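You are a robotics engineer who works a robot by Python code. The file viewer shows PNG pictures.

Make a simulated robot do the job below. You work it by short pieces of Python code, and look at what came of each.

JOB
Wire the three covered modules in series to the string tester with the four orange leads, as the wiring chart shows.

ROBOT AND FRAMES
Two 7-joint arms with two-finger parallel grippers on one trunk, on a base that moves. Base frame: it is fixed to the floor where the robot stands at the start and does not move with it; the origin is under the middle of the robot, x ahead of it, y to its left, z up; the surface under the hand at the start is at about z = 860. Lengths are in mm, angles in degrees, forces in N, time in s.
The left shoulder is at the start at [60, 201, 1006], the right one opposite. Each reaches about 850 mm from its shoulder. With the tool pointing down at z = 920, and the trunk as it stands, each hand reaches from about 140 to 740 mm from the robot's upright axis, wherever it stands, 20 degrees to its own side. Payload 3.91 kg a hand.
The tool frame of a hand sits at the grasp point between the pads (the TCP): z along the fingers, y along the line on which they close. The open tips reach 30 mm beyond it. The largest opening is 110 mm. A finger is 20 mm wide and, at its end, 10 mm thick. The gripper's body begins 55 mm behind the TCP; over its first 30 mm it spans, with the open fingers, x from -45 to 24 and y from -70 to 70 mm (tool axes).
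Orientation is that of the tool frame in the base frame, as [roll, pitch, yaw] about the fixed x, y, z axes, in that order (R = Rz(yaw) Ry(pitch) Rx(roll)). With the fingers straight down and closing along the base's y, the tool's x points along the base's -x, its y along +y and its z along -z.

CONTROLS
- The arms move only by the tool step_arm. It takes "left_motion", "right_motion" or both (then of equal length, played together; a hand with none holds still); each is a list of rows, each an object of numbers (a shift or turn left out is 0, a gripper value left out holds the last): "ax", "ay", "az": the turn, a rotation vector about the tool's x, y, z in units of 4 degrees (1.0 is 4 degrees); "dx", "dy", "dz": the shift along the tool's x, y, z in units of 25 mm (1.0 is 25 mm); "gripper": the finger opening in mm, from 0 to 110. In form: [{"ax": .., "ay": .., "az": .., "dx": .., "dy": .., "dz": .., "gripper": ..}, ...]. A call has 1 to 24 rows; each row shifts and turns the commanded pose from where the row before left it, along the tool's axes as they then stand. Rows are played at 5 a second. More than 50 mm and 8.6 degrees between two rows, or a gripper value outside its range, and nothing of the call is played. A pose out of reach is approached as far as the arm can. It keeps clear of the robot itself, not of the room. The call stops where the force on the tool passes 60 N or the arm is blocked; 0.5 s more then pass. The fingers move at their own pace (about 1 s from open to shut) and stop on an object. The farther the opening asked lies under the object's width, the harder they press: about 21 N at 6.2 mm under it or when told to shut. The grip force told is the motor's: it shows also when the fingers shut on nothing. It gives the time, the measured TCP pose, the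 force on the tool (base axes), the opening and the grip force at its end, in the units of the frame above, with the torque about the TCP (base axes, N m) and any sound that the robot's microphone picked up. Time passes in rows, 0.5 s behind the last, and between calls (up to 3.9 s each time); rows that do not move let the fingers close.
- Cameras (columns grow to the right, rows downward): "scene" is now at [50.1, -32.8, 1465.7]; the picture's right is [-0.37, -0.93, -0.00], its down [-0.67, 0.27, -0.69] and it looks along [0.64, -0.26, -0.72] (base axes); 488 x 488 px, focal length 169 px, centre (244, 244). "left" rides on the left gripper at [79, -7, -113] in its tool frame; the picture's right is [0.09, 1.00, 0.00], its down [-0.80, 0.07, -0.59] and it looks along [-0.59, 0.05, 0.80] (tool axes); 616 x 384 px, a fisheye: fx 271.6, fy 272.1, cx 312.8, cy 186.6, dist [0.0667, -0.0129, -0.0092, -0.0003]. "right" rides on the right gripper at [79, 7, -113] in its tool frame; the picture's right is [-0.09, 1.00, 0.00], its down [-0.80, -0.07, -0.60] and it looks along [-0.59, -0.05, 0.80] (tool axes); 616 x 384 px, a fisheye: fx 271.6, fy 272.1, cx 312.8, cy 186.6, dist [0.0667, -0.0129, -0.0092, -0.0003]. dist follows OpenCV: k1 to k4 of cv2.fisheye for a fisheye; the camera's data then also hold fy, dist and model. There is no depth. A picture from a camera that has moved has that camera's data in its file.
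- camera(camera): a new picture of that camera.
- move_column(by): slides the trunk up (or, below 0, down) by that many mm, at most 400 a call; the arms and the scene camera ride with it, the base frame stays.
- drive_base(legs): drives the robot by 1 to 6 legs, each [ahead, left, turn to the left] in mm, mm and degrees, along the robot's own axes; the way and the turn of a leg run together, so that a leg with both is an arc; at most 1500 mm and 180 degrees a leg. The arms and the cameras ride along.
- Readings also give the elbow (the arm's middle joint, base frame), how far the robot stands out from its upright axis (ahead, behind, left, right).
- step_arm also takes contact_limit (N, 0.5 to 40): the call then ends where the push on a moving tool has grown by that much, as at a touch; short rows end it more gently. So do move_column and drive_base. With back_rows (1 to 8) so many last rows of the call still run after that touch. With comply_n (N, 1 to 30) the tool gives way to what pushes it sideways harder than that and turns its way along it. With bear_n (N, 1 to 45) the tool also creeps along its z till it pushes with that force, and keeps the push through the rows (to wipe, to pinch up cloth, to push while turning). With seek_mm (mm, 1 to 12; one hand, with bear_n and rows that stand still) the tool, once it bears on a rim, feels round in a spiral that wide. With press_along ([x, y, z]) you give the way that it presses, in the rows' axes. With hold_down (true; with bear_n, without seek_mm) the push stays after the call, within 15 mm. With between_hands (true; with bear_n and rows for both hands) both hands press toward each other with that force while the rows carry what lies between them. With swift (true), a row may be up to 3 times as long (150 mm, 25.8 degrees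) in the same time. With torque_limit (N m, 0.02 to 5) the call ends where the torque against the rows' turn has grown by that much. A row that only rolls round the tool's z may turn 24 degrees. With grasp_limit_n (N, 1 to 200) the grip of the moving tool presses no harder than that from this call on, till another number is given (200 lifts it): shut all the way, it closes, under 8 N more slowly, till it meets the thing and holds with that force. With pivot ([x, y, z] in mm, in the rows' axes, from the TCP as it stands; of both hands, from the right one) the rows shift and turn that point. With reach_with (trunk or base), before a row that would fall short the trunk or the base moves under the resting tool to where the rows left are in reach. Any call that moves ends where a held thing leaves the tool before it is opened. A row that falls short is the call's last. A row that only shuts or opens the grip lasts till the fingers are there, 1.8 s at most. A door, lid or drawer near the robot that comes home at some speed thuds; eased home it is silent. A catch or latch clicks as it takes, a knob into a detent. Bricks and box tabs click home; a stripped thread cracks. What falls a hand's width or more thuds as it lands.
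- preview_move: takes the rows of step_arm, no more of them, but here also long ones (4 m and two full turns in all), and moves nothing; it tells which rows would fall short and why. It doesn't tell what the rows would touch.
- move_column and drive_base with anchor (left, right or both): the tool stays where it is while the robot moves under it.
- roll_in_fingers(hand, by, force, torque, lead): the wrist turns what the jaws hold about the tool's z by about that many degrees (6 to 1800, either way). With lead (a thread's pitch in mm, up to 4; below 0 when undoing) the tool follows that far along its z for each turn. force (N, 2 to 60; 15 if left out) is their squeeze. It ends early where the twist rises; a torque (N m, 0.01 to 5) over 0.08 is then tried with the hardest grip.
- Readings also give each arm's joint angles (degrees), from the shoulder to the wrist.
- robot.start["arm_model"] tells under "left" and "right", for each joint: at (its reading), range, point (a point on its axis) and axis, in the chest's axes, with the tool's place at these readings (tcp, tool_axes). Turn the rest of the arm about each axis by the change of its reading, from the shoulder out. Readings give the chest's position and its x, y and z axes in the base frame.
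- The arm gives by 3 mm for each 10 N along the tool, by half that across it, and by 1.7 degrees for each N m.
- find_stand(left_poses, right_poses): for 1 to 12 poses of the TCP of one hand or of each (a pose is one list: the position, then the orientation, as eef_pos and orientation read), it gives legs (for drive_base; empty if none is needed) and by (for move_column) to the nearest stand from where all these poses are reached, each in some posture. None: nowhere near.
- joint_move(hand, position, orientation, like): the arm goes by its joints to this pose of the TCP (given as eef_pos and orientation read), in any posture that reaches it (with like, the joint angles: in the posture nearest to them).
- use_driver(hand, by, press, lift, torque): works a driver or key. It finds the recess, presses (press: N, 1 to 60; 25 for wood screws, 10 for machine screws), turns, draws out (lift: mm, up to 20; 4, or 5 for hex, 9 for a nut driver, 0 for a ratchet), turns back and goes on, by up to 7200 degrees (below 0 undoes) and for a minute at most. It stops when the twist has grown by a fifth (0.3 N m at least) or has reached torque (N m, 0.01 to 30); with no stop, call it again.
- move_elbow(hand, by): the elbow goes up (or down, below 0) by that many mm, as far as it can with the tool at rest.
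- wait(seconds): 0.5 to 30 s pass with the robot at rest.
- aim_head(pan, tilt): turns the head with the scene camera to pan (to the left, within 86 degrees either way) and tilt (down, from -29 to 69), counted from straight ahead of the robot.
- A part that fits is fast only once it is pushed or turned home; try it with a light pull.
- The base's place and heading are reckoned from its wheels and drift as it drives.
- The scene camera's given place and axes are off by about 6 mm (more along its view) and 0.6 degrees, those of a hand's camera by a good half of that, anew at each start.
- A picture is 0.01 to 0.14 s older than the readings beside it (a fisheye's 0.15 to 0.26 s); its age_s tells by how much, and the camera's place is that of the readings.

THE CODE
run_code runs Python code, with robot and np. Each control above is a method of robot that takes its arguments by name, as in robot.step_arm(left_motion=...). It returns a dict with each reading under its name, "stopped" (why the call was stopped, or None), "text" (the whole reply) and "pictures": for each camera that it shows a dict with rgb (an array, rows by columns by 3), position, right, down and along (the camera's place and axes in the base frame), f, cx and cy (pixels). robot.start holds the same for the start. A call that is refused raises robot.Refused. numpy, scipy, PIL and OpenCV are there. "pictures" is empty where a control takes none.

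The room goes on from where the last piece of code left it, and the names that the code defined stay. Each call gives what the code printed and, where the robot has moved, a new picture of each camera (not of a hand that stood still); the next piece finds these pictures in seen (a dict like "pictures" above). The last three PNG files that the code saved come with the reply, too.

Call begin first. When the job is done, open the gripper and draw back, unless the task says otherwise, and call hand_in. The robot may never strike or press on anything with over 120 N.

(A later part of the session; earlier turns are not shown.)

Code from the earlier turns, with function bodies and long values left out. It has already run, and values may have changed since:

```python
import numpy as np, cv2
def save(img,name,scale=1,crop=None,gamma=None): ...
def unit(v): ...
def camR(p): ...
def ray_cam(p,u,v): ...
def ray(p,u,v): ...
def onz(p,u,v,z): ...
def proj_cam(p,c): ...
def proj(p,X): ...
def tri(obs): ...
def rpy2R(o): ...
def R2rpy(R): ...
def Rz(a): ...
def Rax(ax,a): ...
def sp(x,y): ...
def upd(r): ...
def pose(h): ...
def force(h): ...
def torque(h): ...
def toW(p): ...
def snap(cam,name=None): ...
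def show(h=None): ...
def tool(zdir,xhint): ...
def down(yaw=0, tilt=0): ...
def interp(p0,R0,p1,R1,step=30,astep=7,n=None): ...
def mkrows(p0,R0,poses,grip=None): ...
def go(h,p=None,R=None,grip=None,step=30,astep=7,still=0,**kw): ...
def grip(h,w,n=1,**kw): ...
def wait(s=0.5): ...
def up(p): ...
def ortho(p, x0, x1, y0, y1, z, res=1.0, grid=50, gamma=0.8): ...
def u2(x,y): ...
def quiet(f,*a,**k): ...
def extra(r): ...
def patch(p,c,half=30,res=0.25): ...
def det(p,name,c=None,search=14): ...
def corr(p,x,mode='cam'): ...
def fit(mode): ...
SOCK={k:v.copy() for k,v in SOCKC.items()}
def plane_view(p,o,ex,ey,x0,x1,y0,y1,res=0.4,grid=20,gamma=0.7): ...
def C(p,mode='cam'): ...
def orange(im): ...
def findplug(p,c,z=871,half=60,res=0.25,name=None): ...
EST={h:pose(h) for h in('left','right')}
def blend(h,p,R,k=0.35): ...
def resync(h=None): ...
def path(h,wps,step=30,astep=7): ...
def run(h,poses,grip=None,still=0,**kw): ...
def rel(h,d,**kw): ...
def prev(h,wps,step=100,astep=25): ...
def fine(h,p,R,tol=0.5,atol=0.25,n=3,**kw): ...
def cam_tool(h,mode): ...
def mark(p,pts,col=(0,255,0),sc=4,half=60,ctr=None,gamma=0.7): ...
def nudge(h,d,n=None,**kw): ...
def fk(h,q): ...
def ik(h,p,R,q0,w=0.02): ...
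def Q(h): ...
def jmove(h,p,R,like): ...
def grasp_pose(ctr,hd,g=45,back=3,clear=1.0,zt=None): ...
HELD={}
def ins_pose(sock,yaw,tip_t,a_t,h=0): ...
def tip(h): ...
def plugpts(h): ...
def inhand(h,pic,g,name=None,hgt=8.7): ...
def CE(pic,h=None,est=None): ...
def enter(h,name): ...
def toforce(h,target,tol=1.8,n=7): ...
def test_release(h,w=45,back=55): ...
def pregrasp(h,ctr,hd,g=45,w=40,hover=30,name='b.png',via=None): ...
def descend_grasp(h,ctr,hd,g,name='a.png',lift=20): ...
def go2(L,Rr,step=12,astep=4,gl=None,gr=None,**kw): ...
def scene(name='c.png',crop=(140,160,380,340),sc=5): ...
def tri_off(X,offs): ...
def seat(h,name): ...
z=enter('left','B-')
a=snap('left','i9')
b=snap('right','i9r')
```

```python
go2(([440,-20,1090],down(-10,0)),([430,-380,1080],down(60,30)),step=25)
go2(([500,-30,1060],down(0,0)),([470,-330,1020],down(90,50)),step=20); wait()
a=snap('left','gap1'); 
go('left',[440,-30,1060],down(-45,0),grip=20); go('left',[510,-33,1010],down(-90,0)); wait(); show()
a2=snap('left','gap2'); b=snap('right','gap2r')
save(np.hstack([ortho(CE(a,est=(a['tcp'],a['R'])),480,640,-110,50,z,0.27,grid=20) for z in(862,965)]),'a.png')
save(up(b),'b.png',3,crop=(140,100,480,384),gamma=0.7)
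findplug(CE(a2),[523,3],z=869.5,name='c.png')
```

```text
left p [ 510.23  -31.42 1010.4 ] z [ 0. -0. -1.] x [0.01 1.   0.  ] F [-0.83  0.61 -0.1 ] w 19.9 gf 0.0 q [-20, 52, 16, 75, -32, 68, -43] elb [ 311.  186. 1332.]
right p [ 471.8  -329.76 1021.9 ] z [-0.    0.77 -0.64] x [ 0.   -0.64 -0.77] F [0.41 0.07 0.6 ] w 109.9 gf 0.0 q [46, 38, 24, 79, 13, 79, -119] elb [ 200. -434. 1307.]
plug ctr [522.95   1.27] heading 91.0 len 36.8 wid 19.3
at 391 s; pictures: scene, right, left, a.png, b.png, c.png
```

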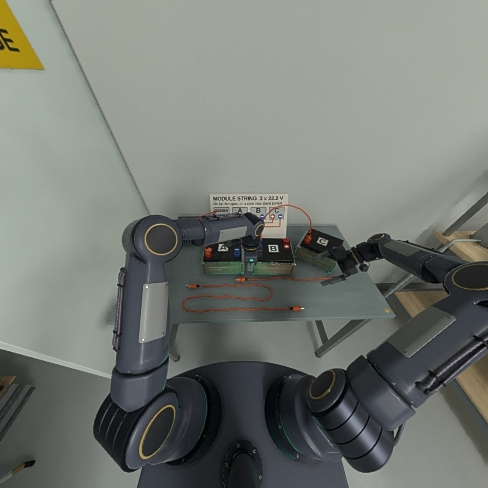

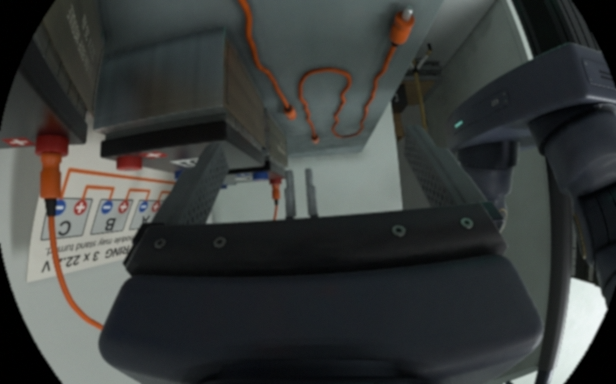

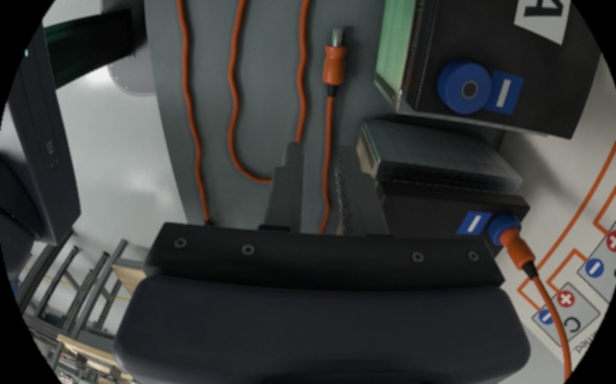

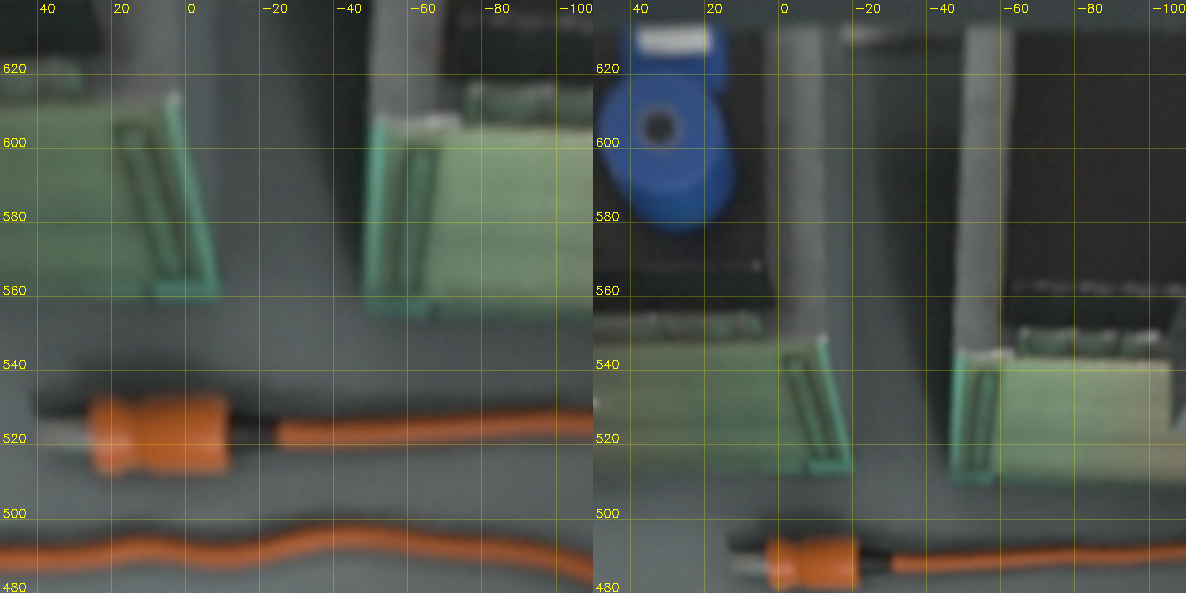

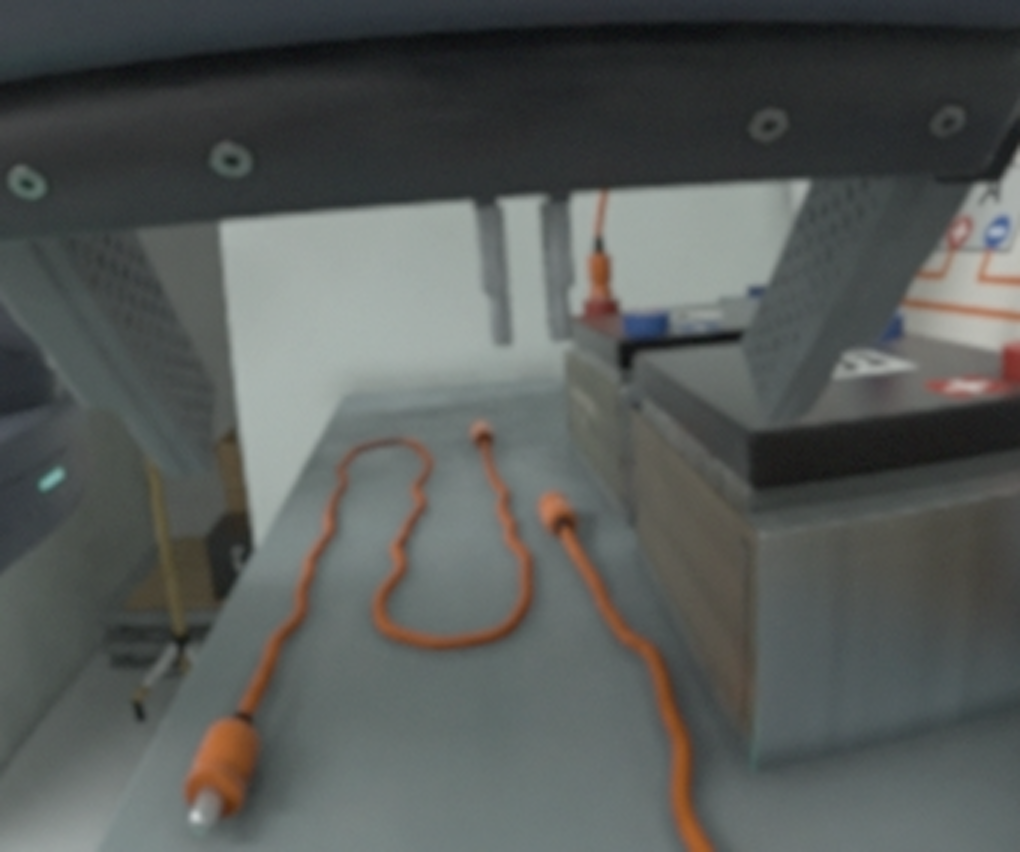

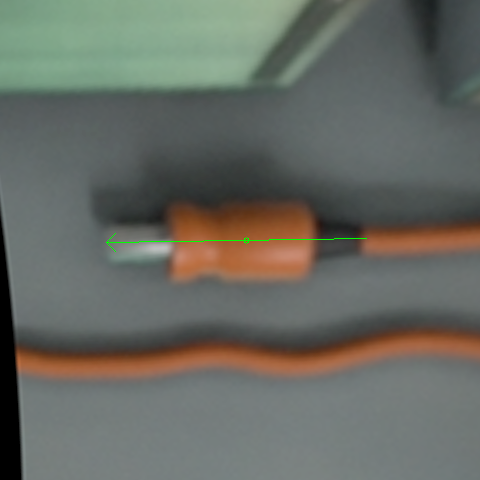

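```python
ln=np.radians(18); Rb=tool([np.sin(ln),0,-np.cos(ln)],[0,1,0]); zb=Rb[:,2]
cb=np.array([523.3,-27,869.0]); pb_=cb+3*zb-30*zb; print(pb_)
prev('left',[(pb_-zb*90,Rb),(pb_,Rb)],60,15)
go('left',pb_-zb*100,Rb,grip=17,step=10)
r=go('left',pb_-zb*22,Rb,step=4,contact_limit=3); fine('left',pb_-zb*22,Rb); wait(); show('left')
a=snap('left','b1'); b=snap('right','b1r')
fp=findplug(CE(a),[523,3],z=869.5,name='c.png')
save(up(b),'b.png',4,crop=(200,120,440,340),gamma=0.7)
```

```text
[514.96 -27.   894.68]
4 rows: every row is in reach
err [-0.51 -0.64 -0.5 ] [-0.2  -0.16  0.16]
left p [507.64 -27.87 915.  ] z [ 0.31 -0.   -0.95] x [ 0.  1. -0.] F [ 0.84 -0.17  0.3 ] w 16.9 gf 0.1 q [-27, 54, 3, 94, -54, 36, -19] elb [ 307.  150. 1333.]
plug ctr [522.8    2.35] heading 91.7 len 37.1 wid 20.8
at 399 s; pictures: scene, left, c.png, b.png
```

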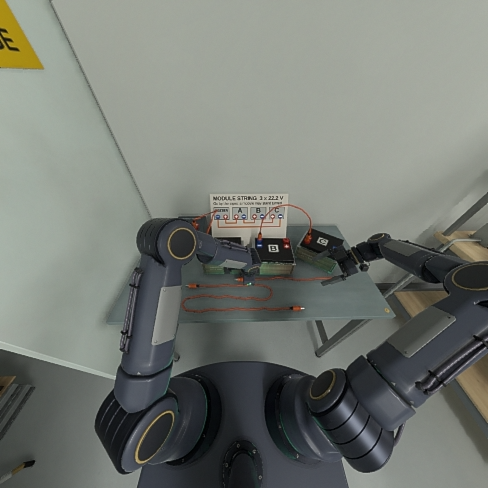

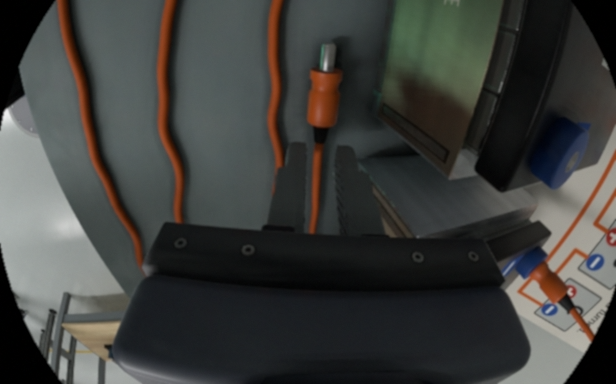

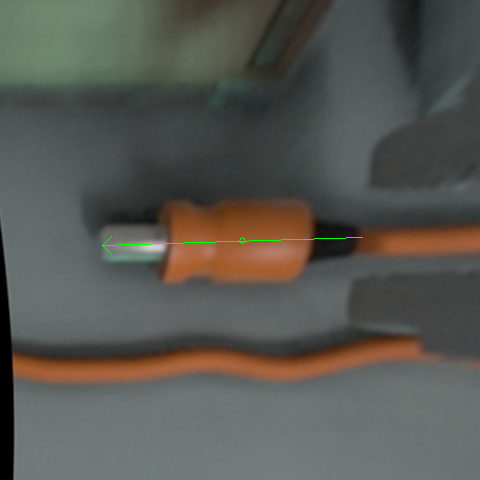

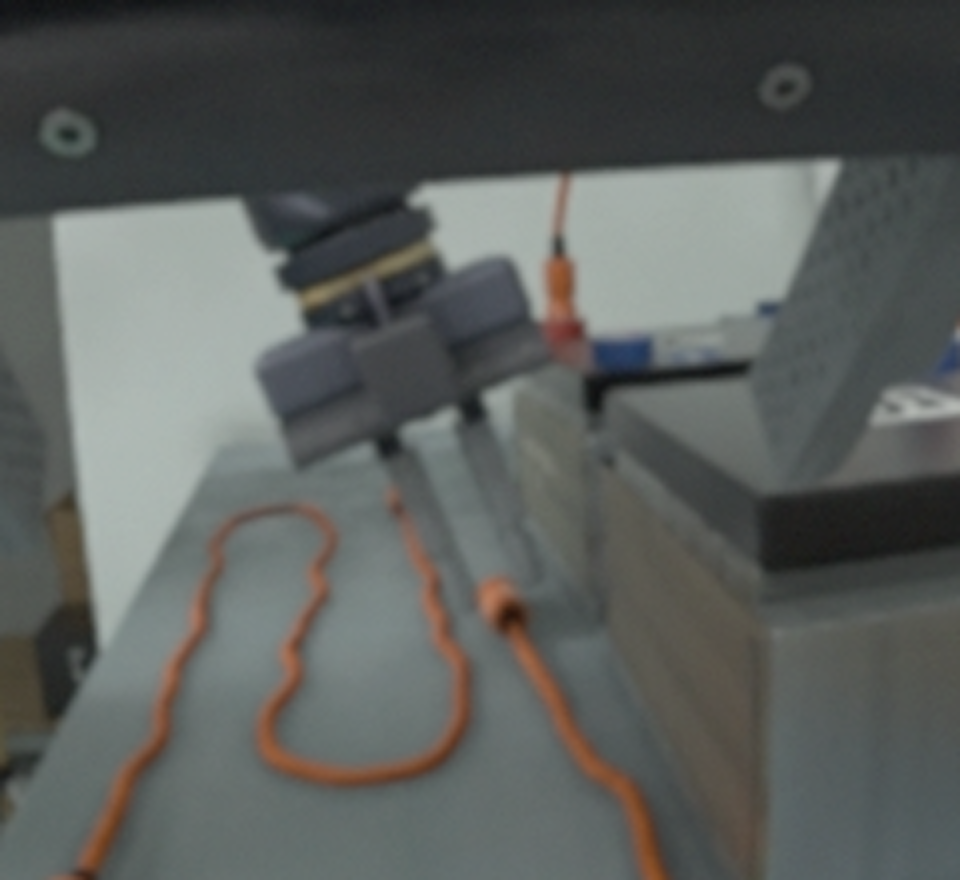

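```python
pb_=pb_+[0,-0.5,0]
r=go('left',pb_+zb*5,Rb,step=1.2,contact_limit=2.5); show('left'); print((pose('left')[0]-pb_)@zb)
rel('left',-zb*0.7)
grip('left',0,3); show('left')
rel('left',[-4,0,14],step=3); wait(); show('left')
a=snap('left','b2'); b=snap('right','b2r')
save(up(b),'b.png',4,crop=(200,120,440,340),gamma=0.7); save(a['rgb'],'a.png',4,crop=(240,40,400,240),gamma=0.7)
```

```text
>> stopped in row 21 (left hand): the force on the tool changed by as much as was asked; the commanded pose now lies on the row's line, as far along as the tool got
left p [514.32 -26.61 894.1 ] z [ 0.31 -0.   -0.95] x [-0.  1. -0.] F [-0.26  0.1  -0.8 ] w 16.9 gf 0.1 q [-26, 58, 2, 93, -55, 34, -18] elb [ 315.  143. 1320.]
STOPPED stopped in row 21 (left hand): the force on the tool changed by as much as was asked; the commanded pose now lies on the row's line, as far along as the tool got
0.3524758614400045
left p [514.91 -26.23 895.4 ] z [ 0.31 -0.   -0.95] x [ 0.  1. -0.] F [ 1.22  0.22 -0.4 ] w 9.1 gf 20.8 q [-26, 58, 2, 93, -54, 34, -18] elb [ 315.  143. 1320.]
left p [509.61 -27.85 909.9 ] z [ 0.31 -0.   -0.95] x [ 0.  1. -0.] F [-0.39  0.37 -0.9 ] w 9.1 gf 21.1 q [-27, 56, 3, 94, -54, 36, -19] elb [ 308.  147. 1326.]
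at 407 s; pictures: scene, left, b.png, a.png
```

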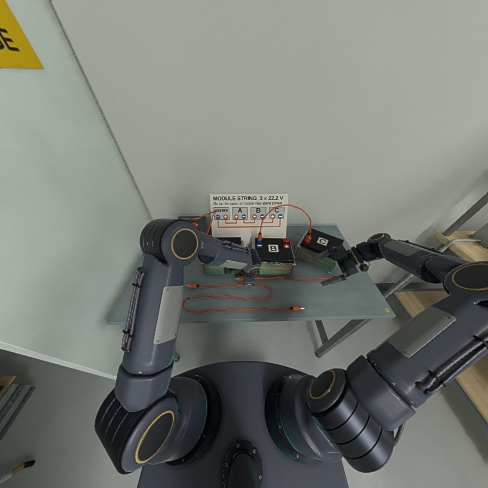

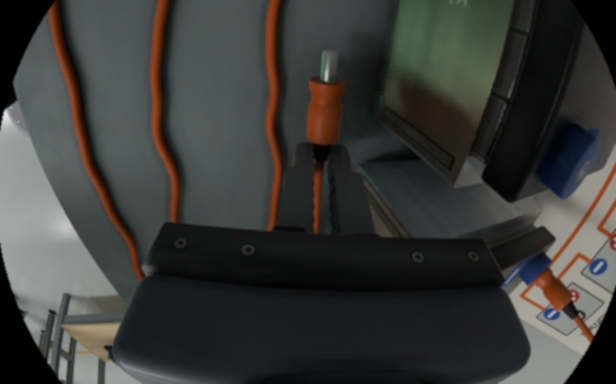

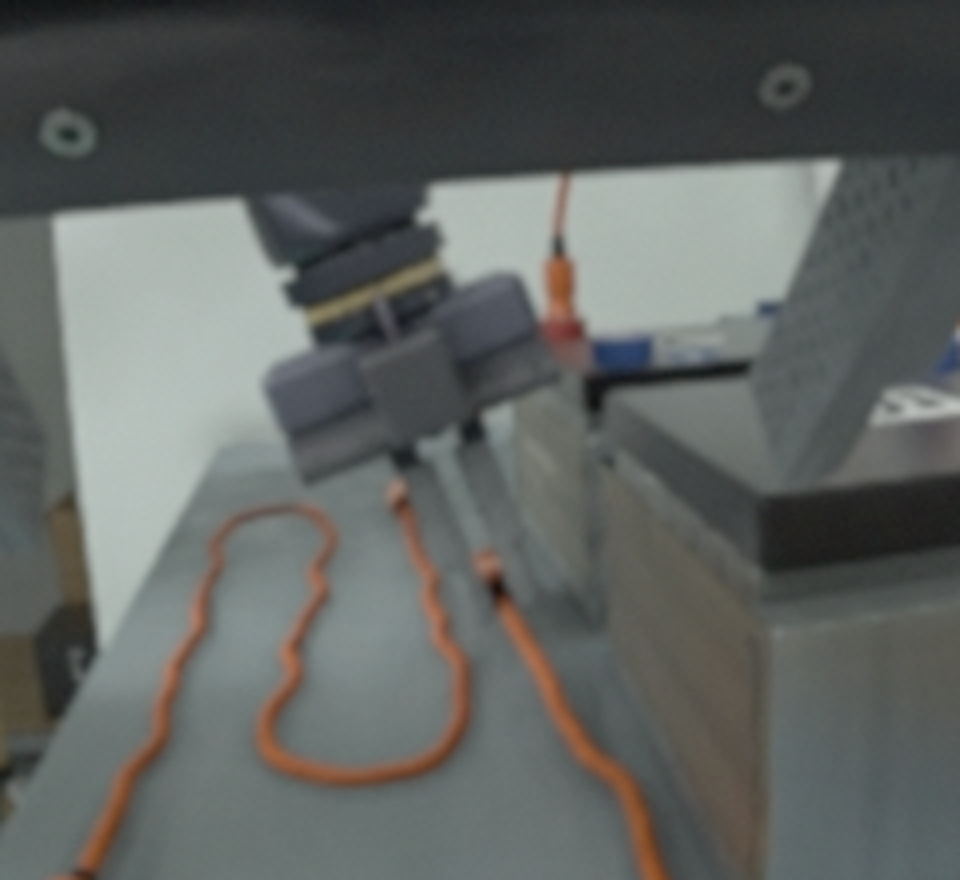

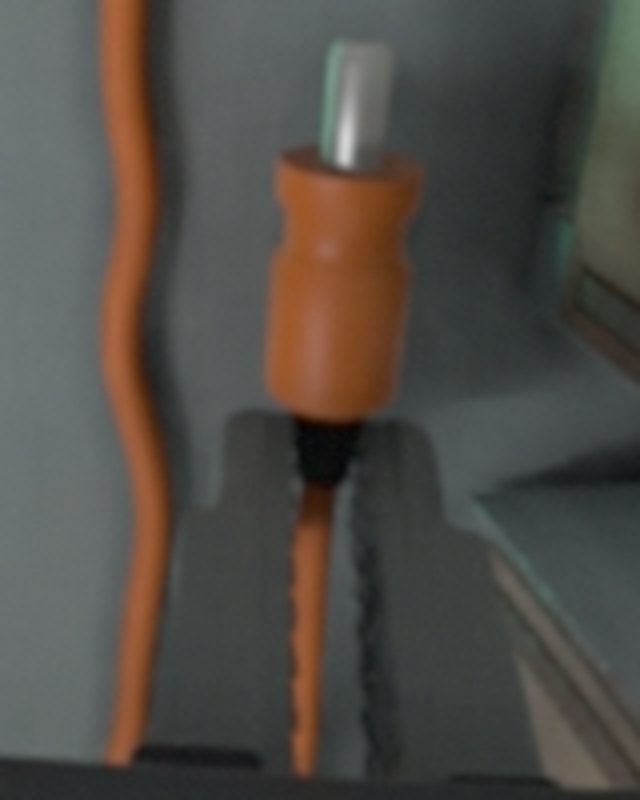

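```python
pd_=np.array([453.8,21,895.3])
r=go('left',pd_+[0,0,14],Rb,step=5,contact_limit=5)
r=go('left',pd_+[0,0,0.3],Rb,step=1.2,contact_limit=2.5); show('left')
grip('left',20,2)
go('left',pd_-zb*40,Rb,step=6); go('left',[455,40,990],down(-90,0),step=10,grip=27); wait()
a=snap('left','b3'); mL=findplug(CE(a),[462,50],z=869.5,name='a.png')
go('right',[470,-360,1020],down(90,0),step=15); wait()
b=snap('right','b3r'); mR=findplug(CE(b),[527,-425],z=869.5)
save(ortho(CE(b),400,660,-500,-200,866,0.33,grid=20),'b.png'); scene();
```

```text
left p [454.15  19.41 896.1 ] z [ 0.31  0.01 -0.95] x [-0.    1.    0.01] F [-0.31 -0.03 -0.5 ] w 9.1 gf 21.0 q [-31, 50, -5, 110, -61, 26, -8] elb [ 282.  152. 1354.]
plug ctr [462.54  48.76] heading 92.1 len 36.9 wid 19.4
plug ctr [ 529.87 -421.79] heading -82.8 len 36.6 wid 20.5
at 421 s; pictures: scene, right, left, a.png, b.png, c.png
```

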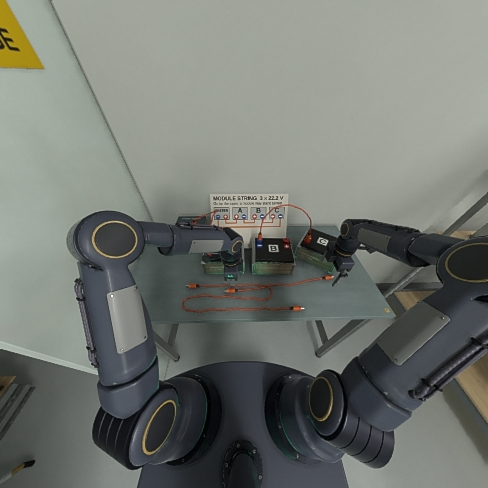

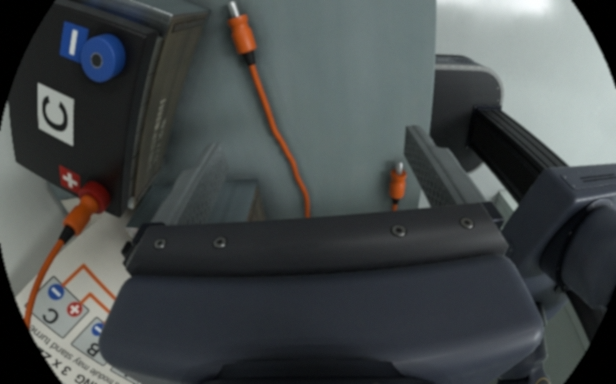

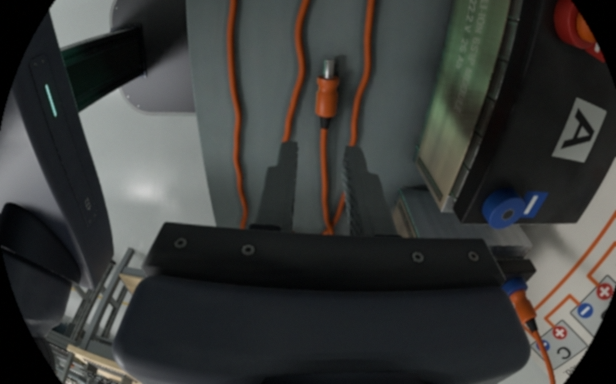

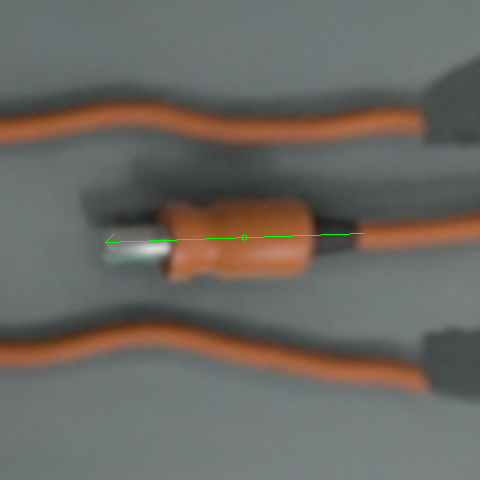

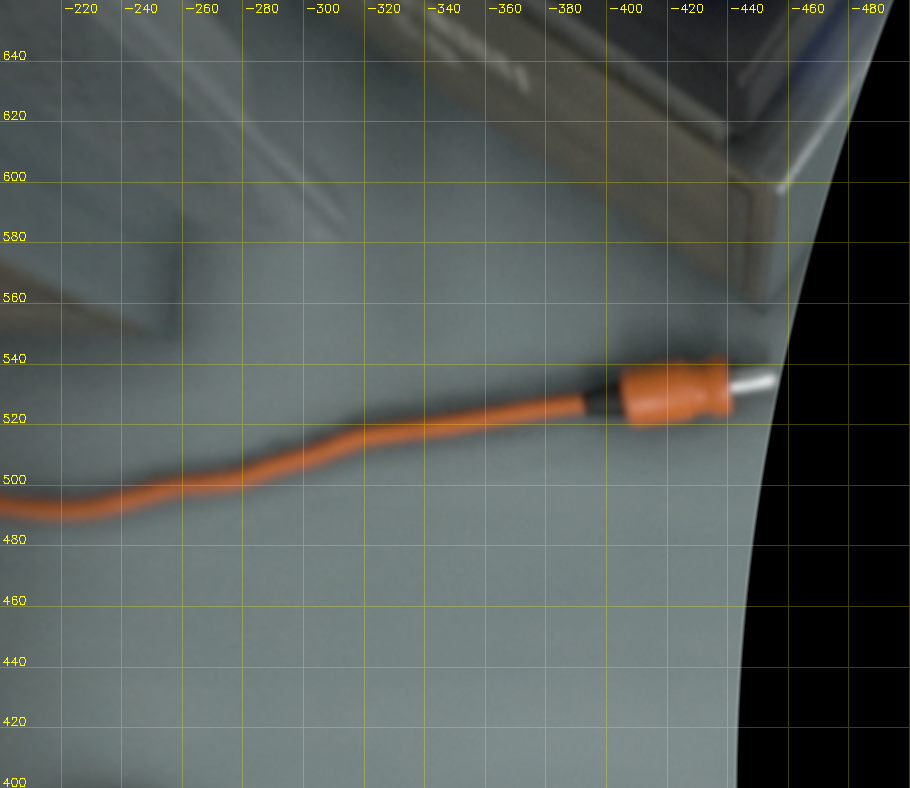

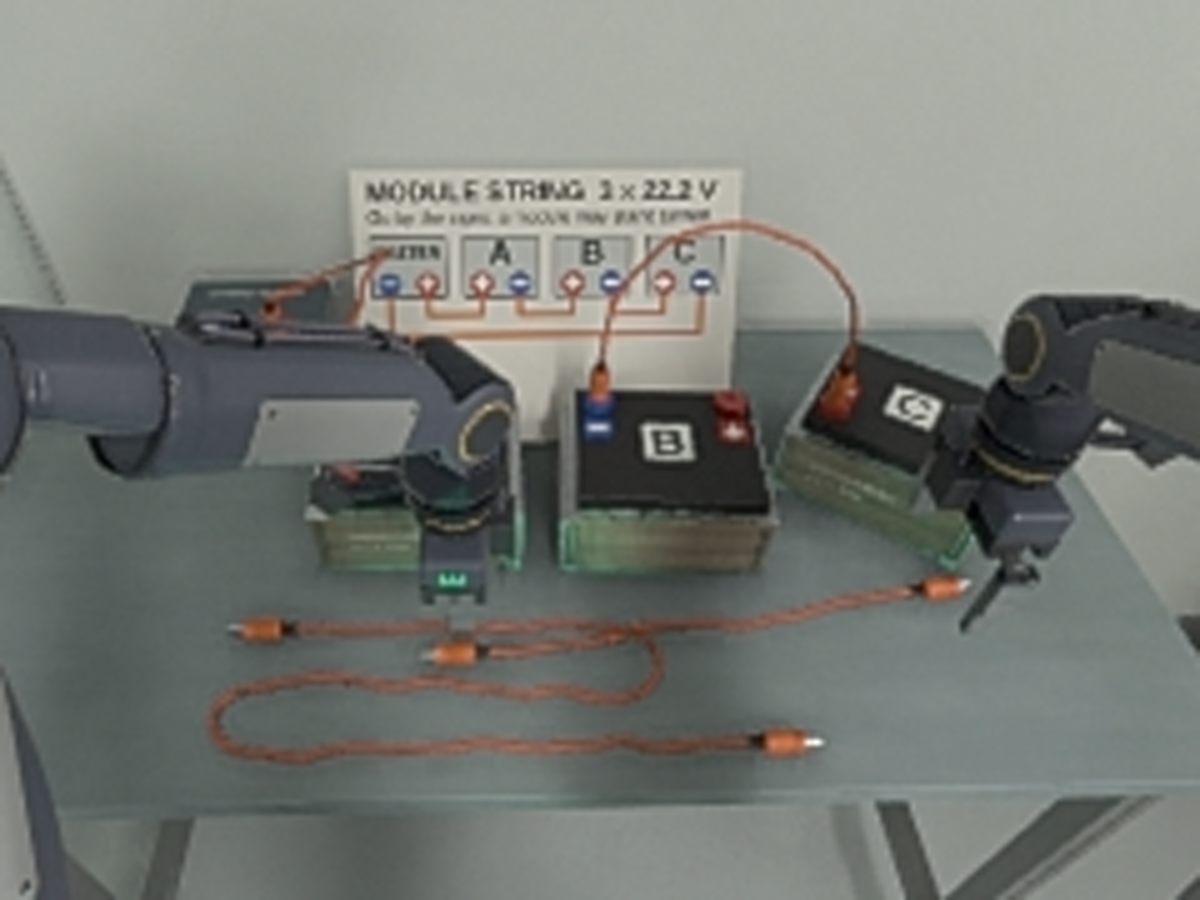

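```python
fp=pregrasp('left',mL[0],92,43,w=27)
if fp is not None and np.linalg.norm(fp[0][:2]-mL[0][:2])<5:
    ok=descend_grasp('left',fp[0],92.3,43)
```

```text
err [-0.12 -0.39 -1.36] [-0.07 -0.    0.07]
left p [463.09  31.68 918.4 ] z [-0.02  0.68 -0.73] x [-0.02  0.73  0.68] F [0.73 0.33 0.1 ] w 27.1 gf 0.0 q [-34, 69, 0, 77, -46, 85, -26] elb [ 318.   76. 1280.]
plug ctr [463.32  53.58] heading 92.3 len 37.5 wid 19.8
  >> stopped in row 17 (left hand): the force on the tool changed by as much as was asked; the commanded pose now lies on the row's line, as far along as the tool got
touch at 0.2 True
left p [463.92  36.66 888.8 ] z [-0.03  0.68 -0.73] x [-0.03  0.73  0.68] F [ 0.08 -0.18  2.5 ] w 17.4 gf 21.0 q [-33, 72, -1, 76, -47, 83, -25] elb [ 330.   68. 1262.]
left p [463.59  37.39 908.8 ] z [-0.03  0.68 -0.73] x [-0.03  0.73  0.68] F [ 0.31  0.03 -0.8 ] w 17.4 gf 20.9 q [-34, 70, -1, 77, -46, 84, -26] elb [ 323.   77. 1273.]
front 22.2 rear -15.0 collar y 1.0 (w 16.5) boot y 0.1 (w 9.2) yaw 1.3
tip_t [23.17 -1.41 49.04] a_t [ 0.73 -0.02  0.68]
at 438 s; pictures: scene, left, b.png, a.png
```

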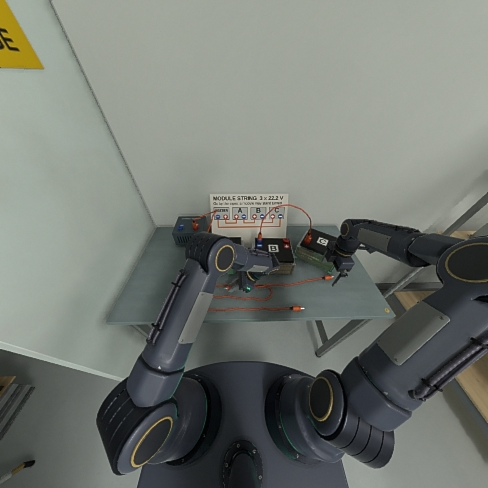

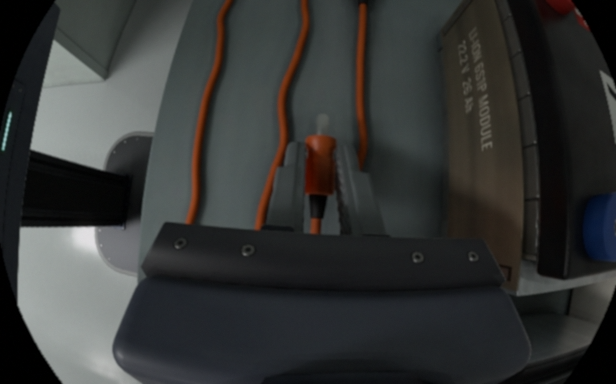

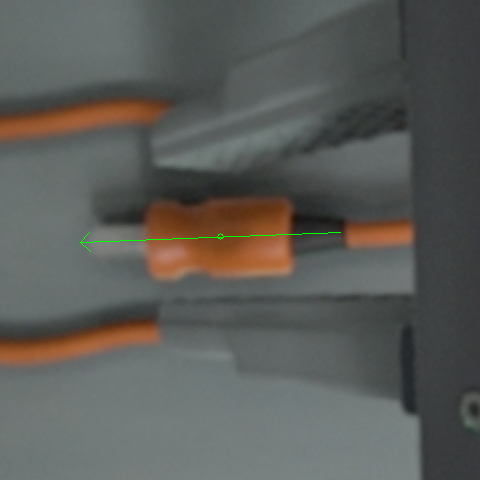

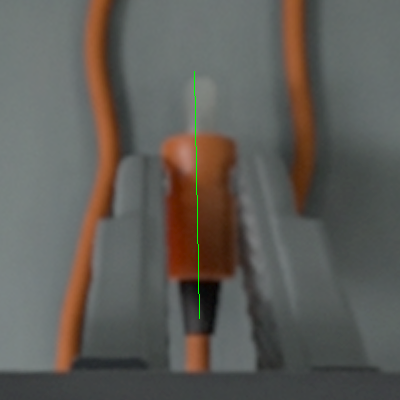

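```python
HELD['left']=(np.array([22.9,0.1,48.8]),unit([0.731,0.005,0.682]))
r=go('left',[452,26,945],down(-88,0),step=8,astep=4,contact_limit=6); show('left')
go('right',[500,-390,1030],down(92,0),grip=30); wait()
b=snap('right'); mR=findplug(CE(b),[528,-420],z=869.5,name='a.png')
pg,Rg,_=grasp_pose(mR[0],mR[1],43); print(pg)
prev('right',[(pg+[0,0,110],Rg),(pg,Rg)],step=60,astep=15)
```

```text
left p [451.49  27.97 946.1 ] z [ 0. -0. -1.] x [-0.04  1.   -0.  ] F [-0.14 -0.17  0.1 ] w 17.4 gf 21.2 q [-15, 46, 14, 98, -36, 52, -36] elb [ 296.  222. 1343.]
plug ctr [ 530.31 -419.43] heading -79.4 len 36.9 wid 20.3
[ 527.23 -402.98  889.76]
5 rows: every row is in reach
at 443 s; pictures: scene, right, left, a.png
```

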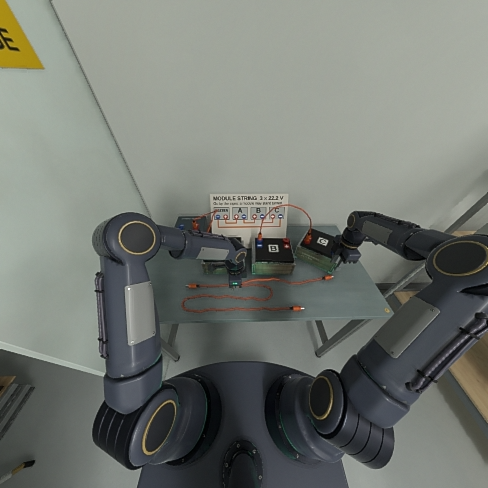

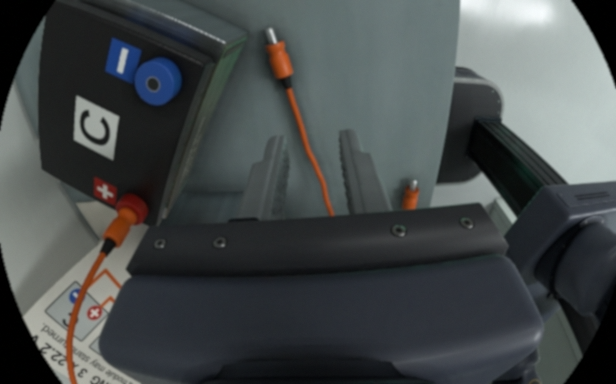

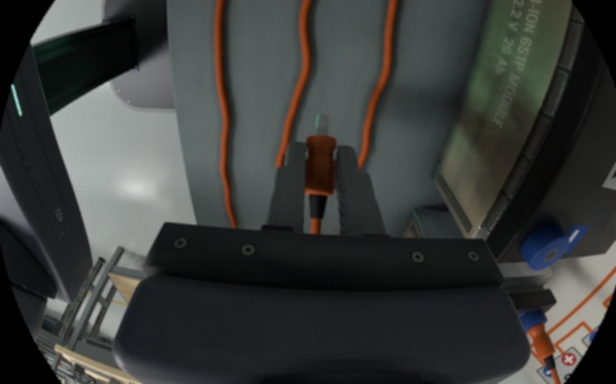

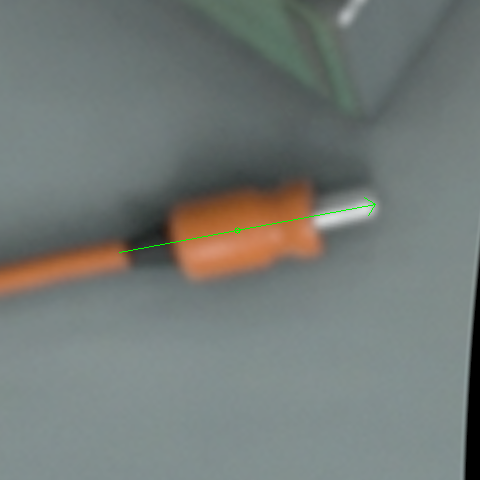

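```python
fp=pregrasp('right',mR[0],mR[1],43,w=29); scene();
```

```text
err [-0.21  0.5   0.94] [-0.12 -0.1   0.23]
right p [ 527.26 -402.04  920.7 ] z [ 0.13 -0.67 -0.73] x [ 0.13 -0.72  0.68] F [-0.41 -0.3   0.4 ] w 29.5 gf 0.1 q [2, 47, -10, 93, -79, 53, -50] elb [ 306. -289. 1316.]
plug ctr [ 529.82 -422.52] heading -78.9 len 36.9 wid 19.3
at 449 s; pictures: scene, right, b.png, c.png
```

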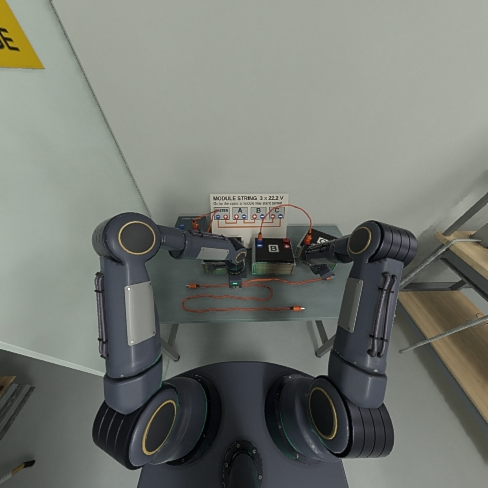

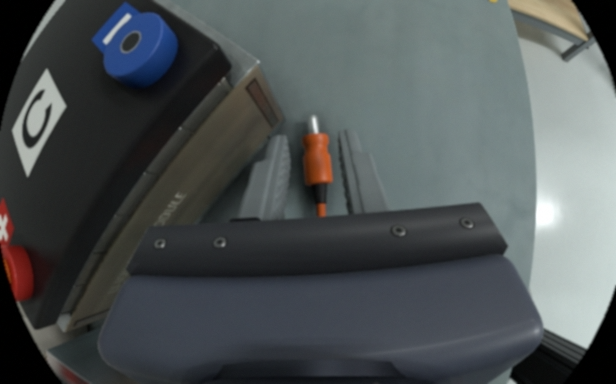

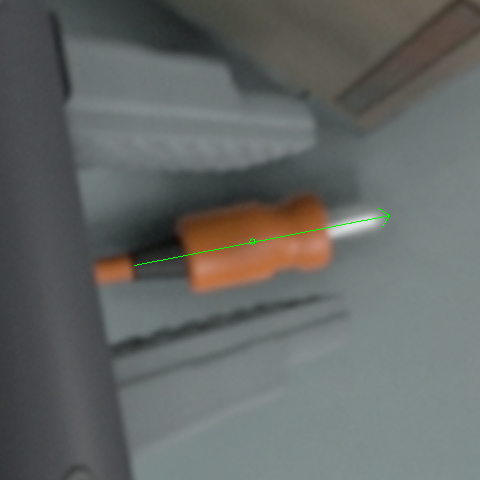

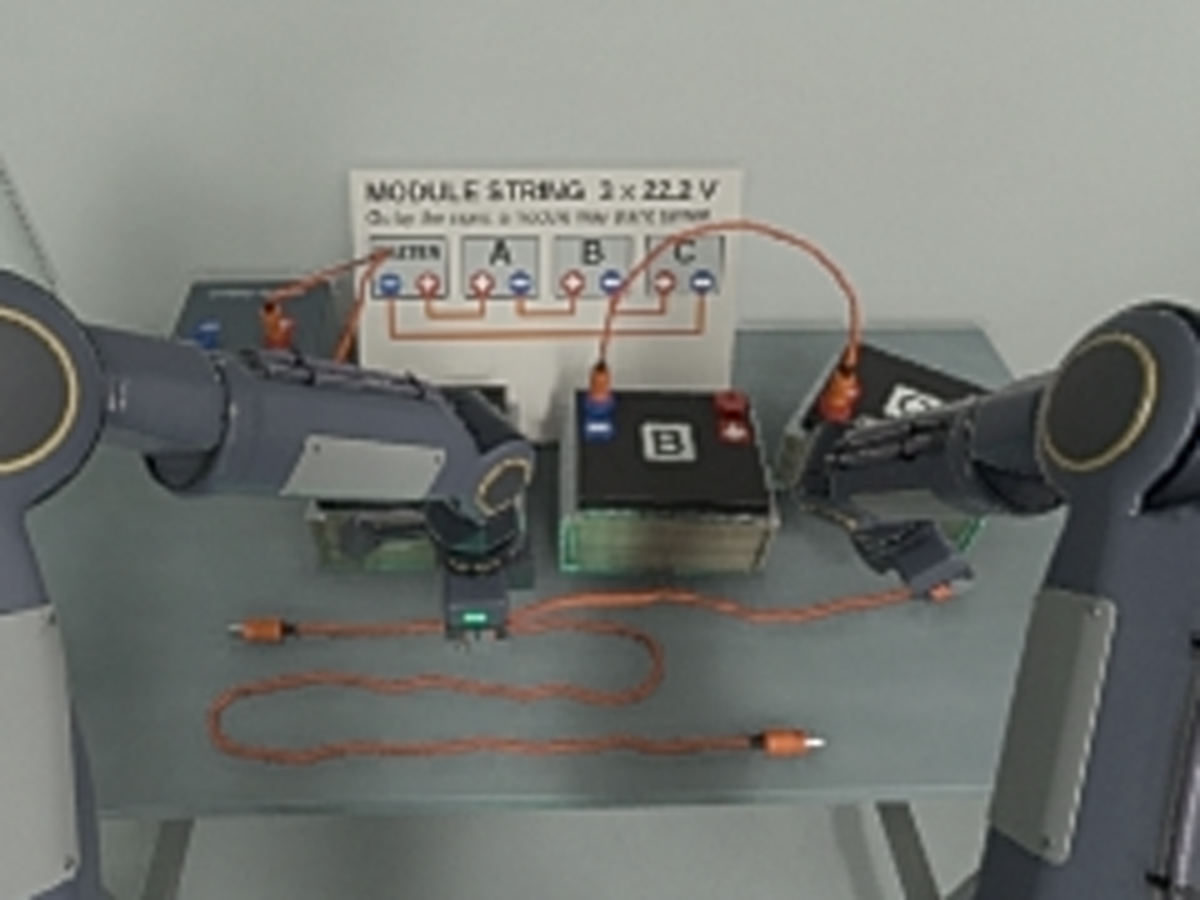

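```python
ok=descend_grasp('right',[530.2,-421.5],-79,43)
if ok:
    r=go('right',[465,-385,935],None,step=6,contact_limit=5)
    if not r['stopped']: r=go2(([450,20,970],down(-88,0)),([455,-350,970],down(88,0)),contact_limit=8)
    if not r['stopped']: r=go2(([450,30,1070],down(-60,15)),([460,-280,1070],down(55,15)),contact_limit=8)
show(); scene();
```

```text
>> stopped in row 14 (right hand): the force on the tool changed by as much as was asked; the commanded pose now lies on the row's line, as far along as the tool got
touch at 0.5 True
right p [ 525.57 -404.13  888.8 ] z [ 0.13 -0.67 -0.73] x [ 0.14 -0.72  0.68] F [-0.62  0.16  0.9 ] w 17.7 gf 21.9 q [3, 51, -11, 93, -81, 51, -47] elb [ 322. -286. 1296.]
right p [ 526.37 -404.2   910.7 ] z [ 0.13 -0.67 -0.73] x [ 0.14 -0.72  0.68] F [-0.47 -0.65  0.6 ] w 17.7 gf 21.6 q [2, 48, -11, 94, -80, 52, -49] elb [ 312. -289. 1309.]
front 24.5 rear -11.2 collar y -1.8 (w 16.0) boot y -0.5 (w 9.5) yaw -1.9
tip_t [24.81  2.36 50.57] a_t [0.73 0.03 0.68]
left p [ 448.92   30.98 1069.6 ] z [ 0.13 -0.22 -0.97] x [-0.49  0.84 -0.25] F [ 0.03  0.67 -0.6 ] w 17.4 gf 21.0 q [-13, 28, 16, 101, -22, 51, -20] elb [ 213.  274. 1401.]
right p [ 462.47 -280.43 1069.2 ] z [ 0.15  0.21 -0.97] x [-0.55 -0.79 -0.26] F [ 0.4  -0.15 -0.4 ] w 17.7 gf 20.9 q [17, 16, 11, 99, -11, 57, -59] elb [ 148. -337. 1398.]
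at 469 s; pictures: scene, right, left, a.png, c.png
```

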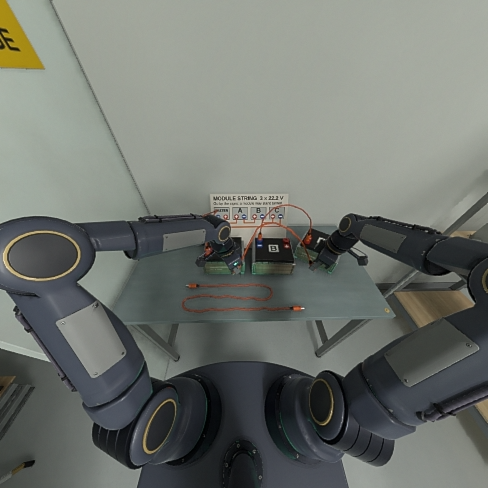

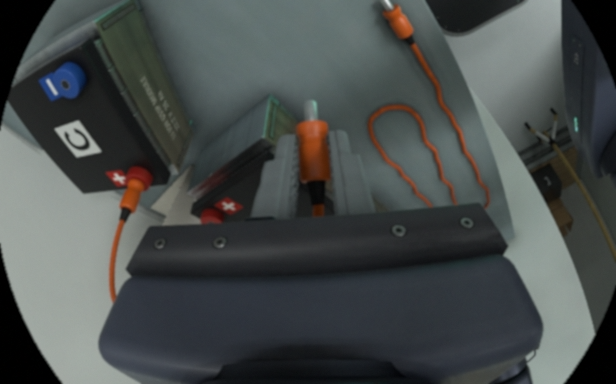

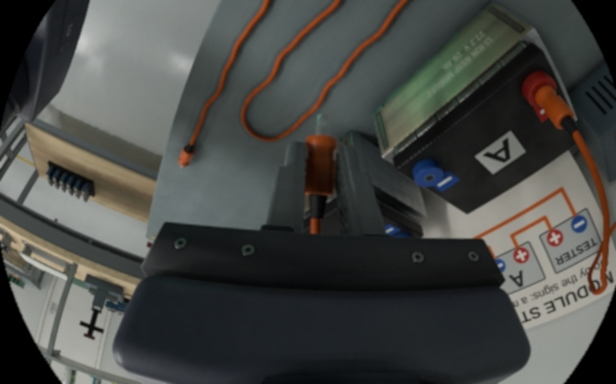

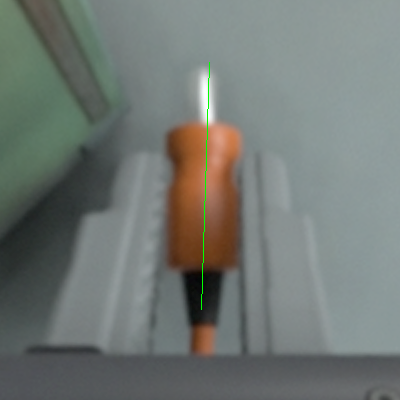

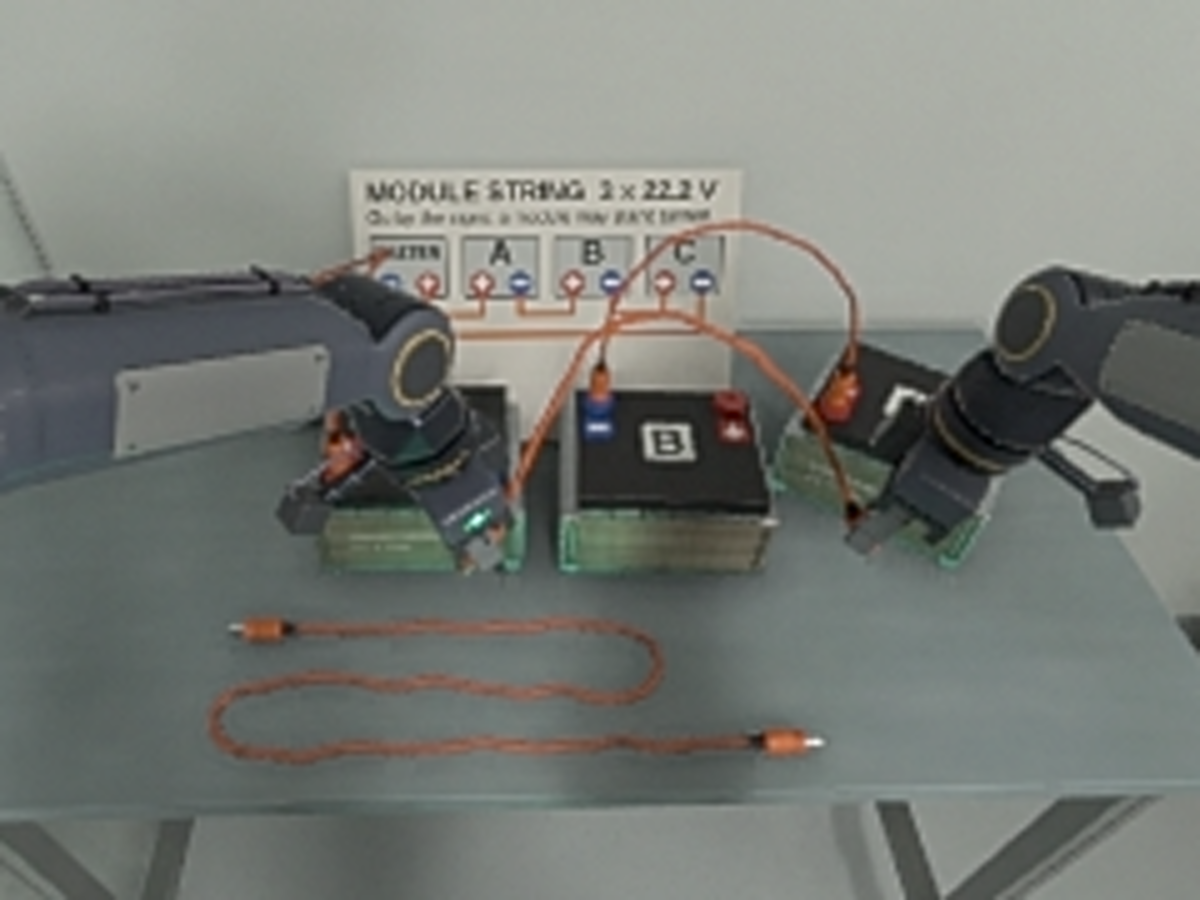

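```python
HELD['right']=(np.array([24.8,1.2,50.6]),unit([0.731,0.005,0.682]))
pL,RL=ins_pose(SOCK['A-'],-25,*HELD['left'],12); pR,RR=ins_pose(SOCK['B+'],5,*HELD['right'],12)
for h,p,R in(('left',pL,RL),('right',pR,RR)): print(ik(h,p,R,Q(h)))
prev('left',[(pL+[-50,0,30],RL),(pL,RL),(pL-[0,0,40],RL)],60,15); prev('right',[(pR+[-90,-20,30],RR),(pR,RR),(pR-[0,0,40],RR)],60,15)
r=go2((pL+[-40,0,30],RL),(pR+[-90,-20,30],RR),contact_limit=8)
if not r['stopped']: r=go2((pL+[0,0,18],RL),(pR+[0,0,18],RR),step=8,contact_limit=8)
if not r['stopped']:
    for i in range(3): go2((pL,RL),(pR,RR),step=6)
wait(); show()
def look2(kl,kr,sc=6,half=50,name='a.png'):
    global a,b
    a=snap('left'); b=snap('right')
    for h,x,k in(('left',a,kl),('right',b,kr)):
        d=det(CE(x),k); print(h,d and(round(d[1],2),d[3]-SOCK[k]),'tip',plugpts(h)[0]-SOCK[k])
    save(np.vstack([np.hstack([mark(CE(a),plugpts('left')[:2]+[SOCK[kl]],sc=sc,half=half),mark(CE(b),plugpts('right')[:2]+[SOCK[kr]],sc=sc,half=half)]),np.hstack([mark(CE(b),plugpts('left')[:2]+[SOCK[kl]],sc=sc,half=half),mark(CE(a),plugpts('right')[:2]+[SOCK[kr]],sc=sc,half=half)])]),name)
look2('A-','B+',8,37); scene();
```

```text
(array([ -2.14,  36.15,  21.42, 104.93, -95.77,  19.23,  71.26]), np.float64(0.11538739502849753))
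(array([-15.05,  37.33, -22.32,  90.45,  10.19,   6.96, -20.81]), np.float64(0.03006285970668537))
6 rows: every row is in reach
7 rows: every row is in reach
left p [ 571.5    36.29 1046.7 ] z [ 0.66 -0.31 -0.68] x [-0.62  0.28 -0.73] F [0.31 0.03 0.  ] w 17.4 gf 20.6 q [-32, 35, -18, 105, -36, 0, 24] elb [ 223.  197. 1401.]
right p [ 658.44 -224.54 1050.5 ] z [ 0.73  0.06 -0.68] x [-0.68 -0.07 -0.73] F [-0.26  0.32  0.3 ] w 17.7 gf 21.2 q [-11, 36, -16, 91, -17, 8, 4] elb [ 256. -261. 1373.]
left (0.95, array([ 2.  , -2.25,  0.  ])) tip [ 0.29  0.07 11.93]
right (0.94, array([0.25, 0.25, 0.  ])) tip [ 0.14  0.01 12.15]
at 482 s; pictures: scene, right, left, a.png, c.png
```

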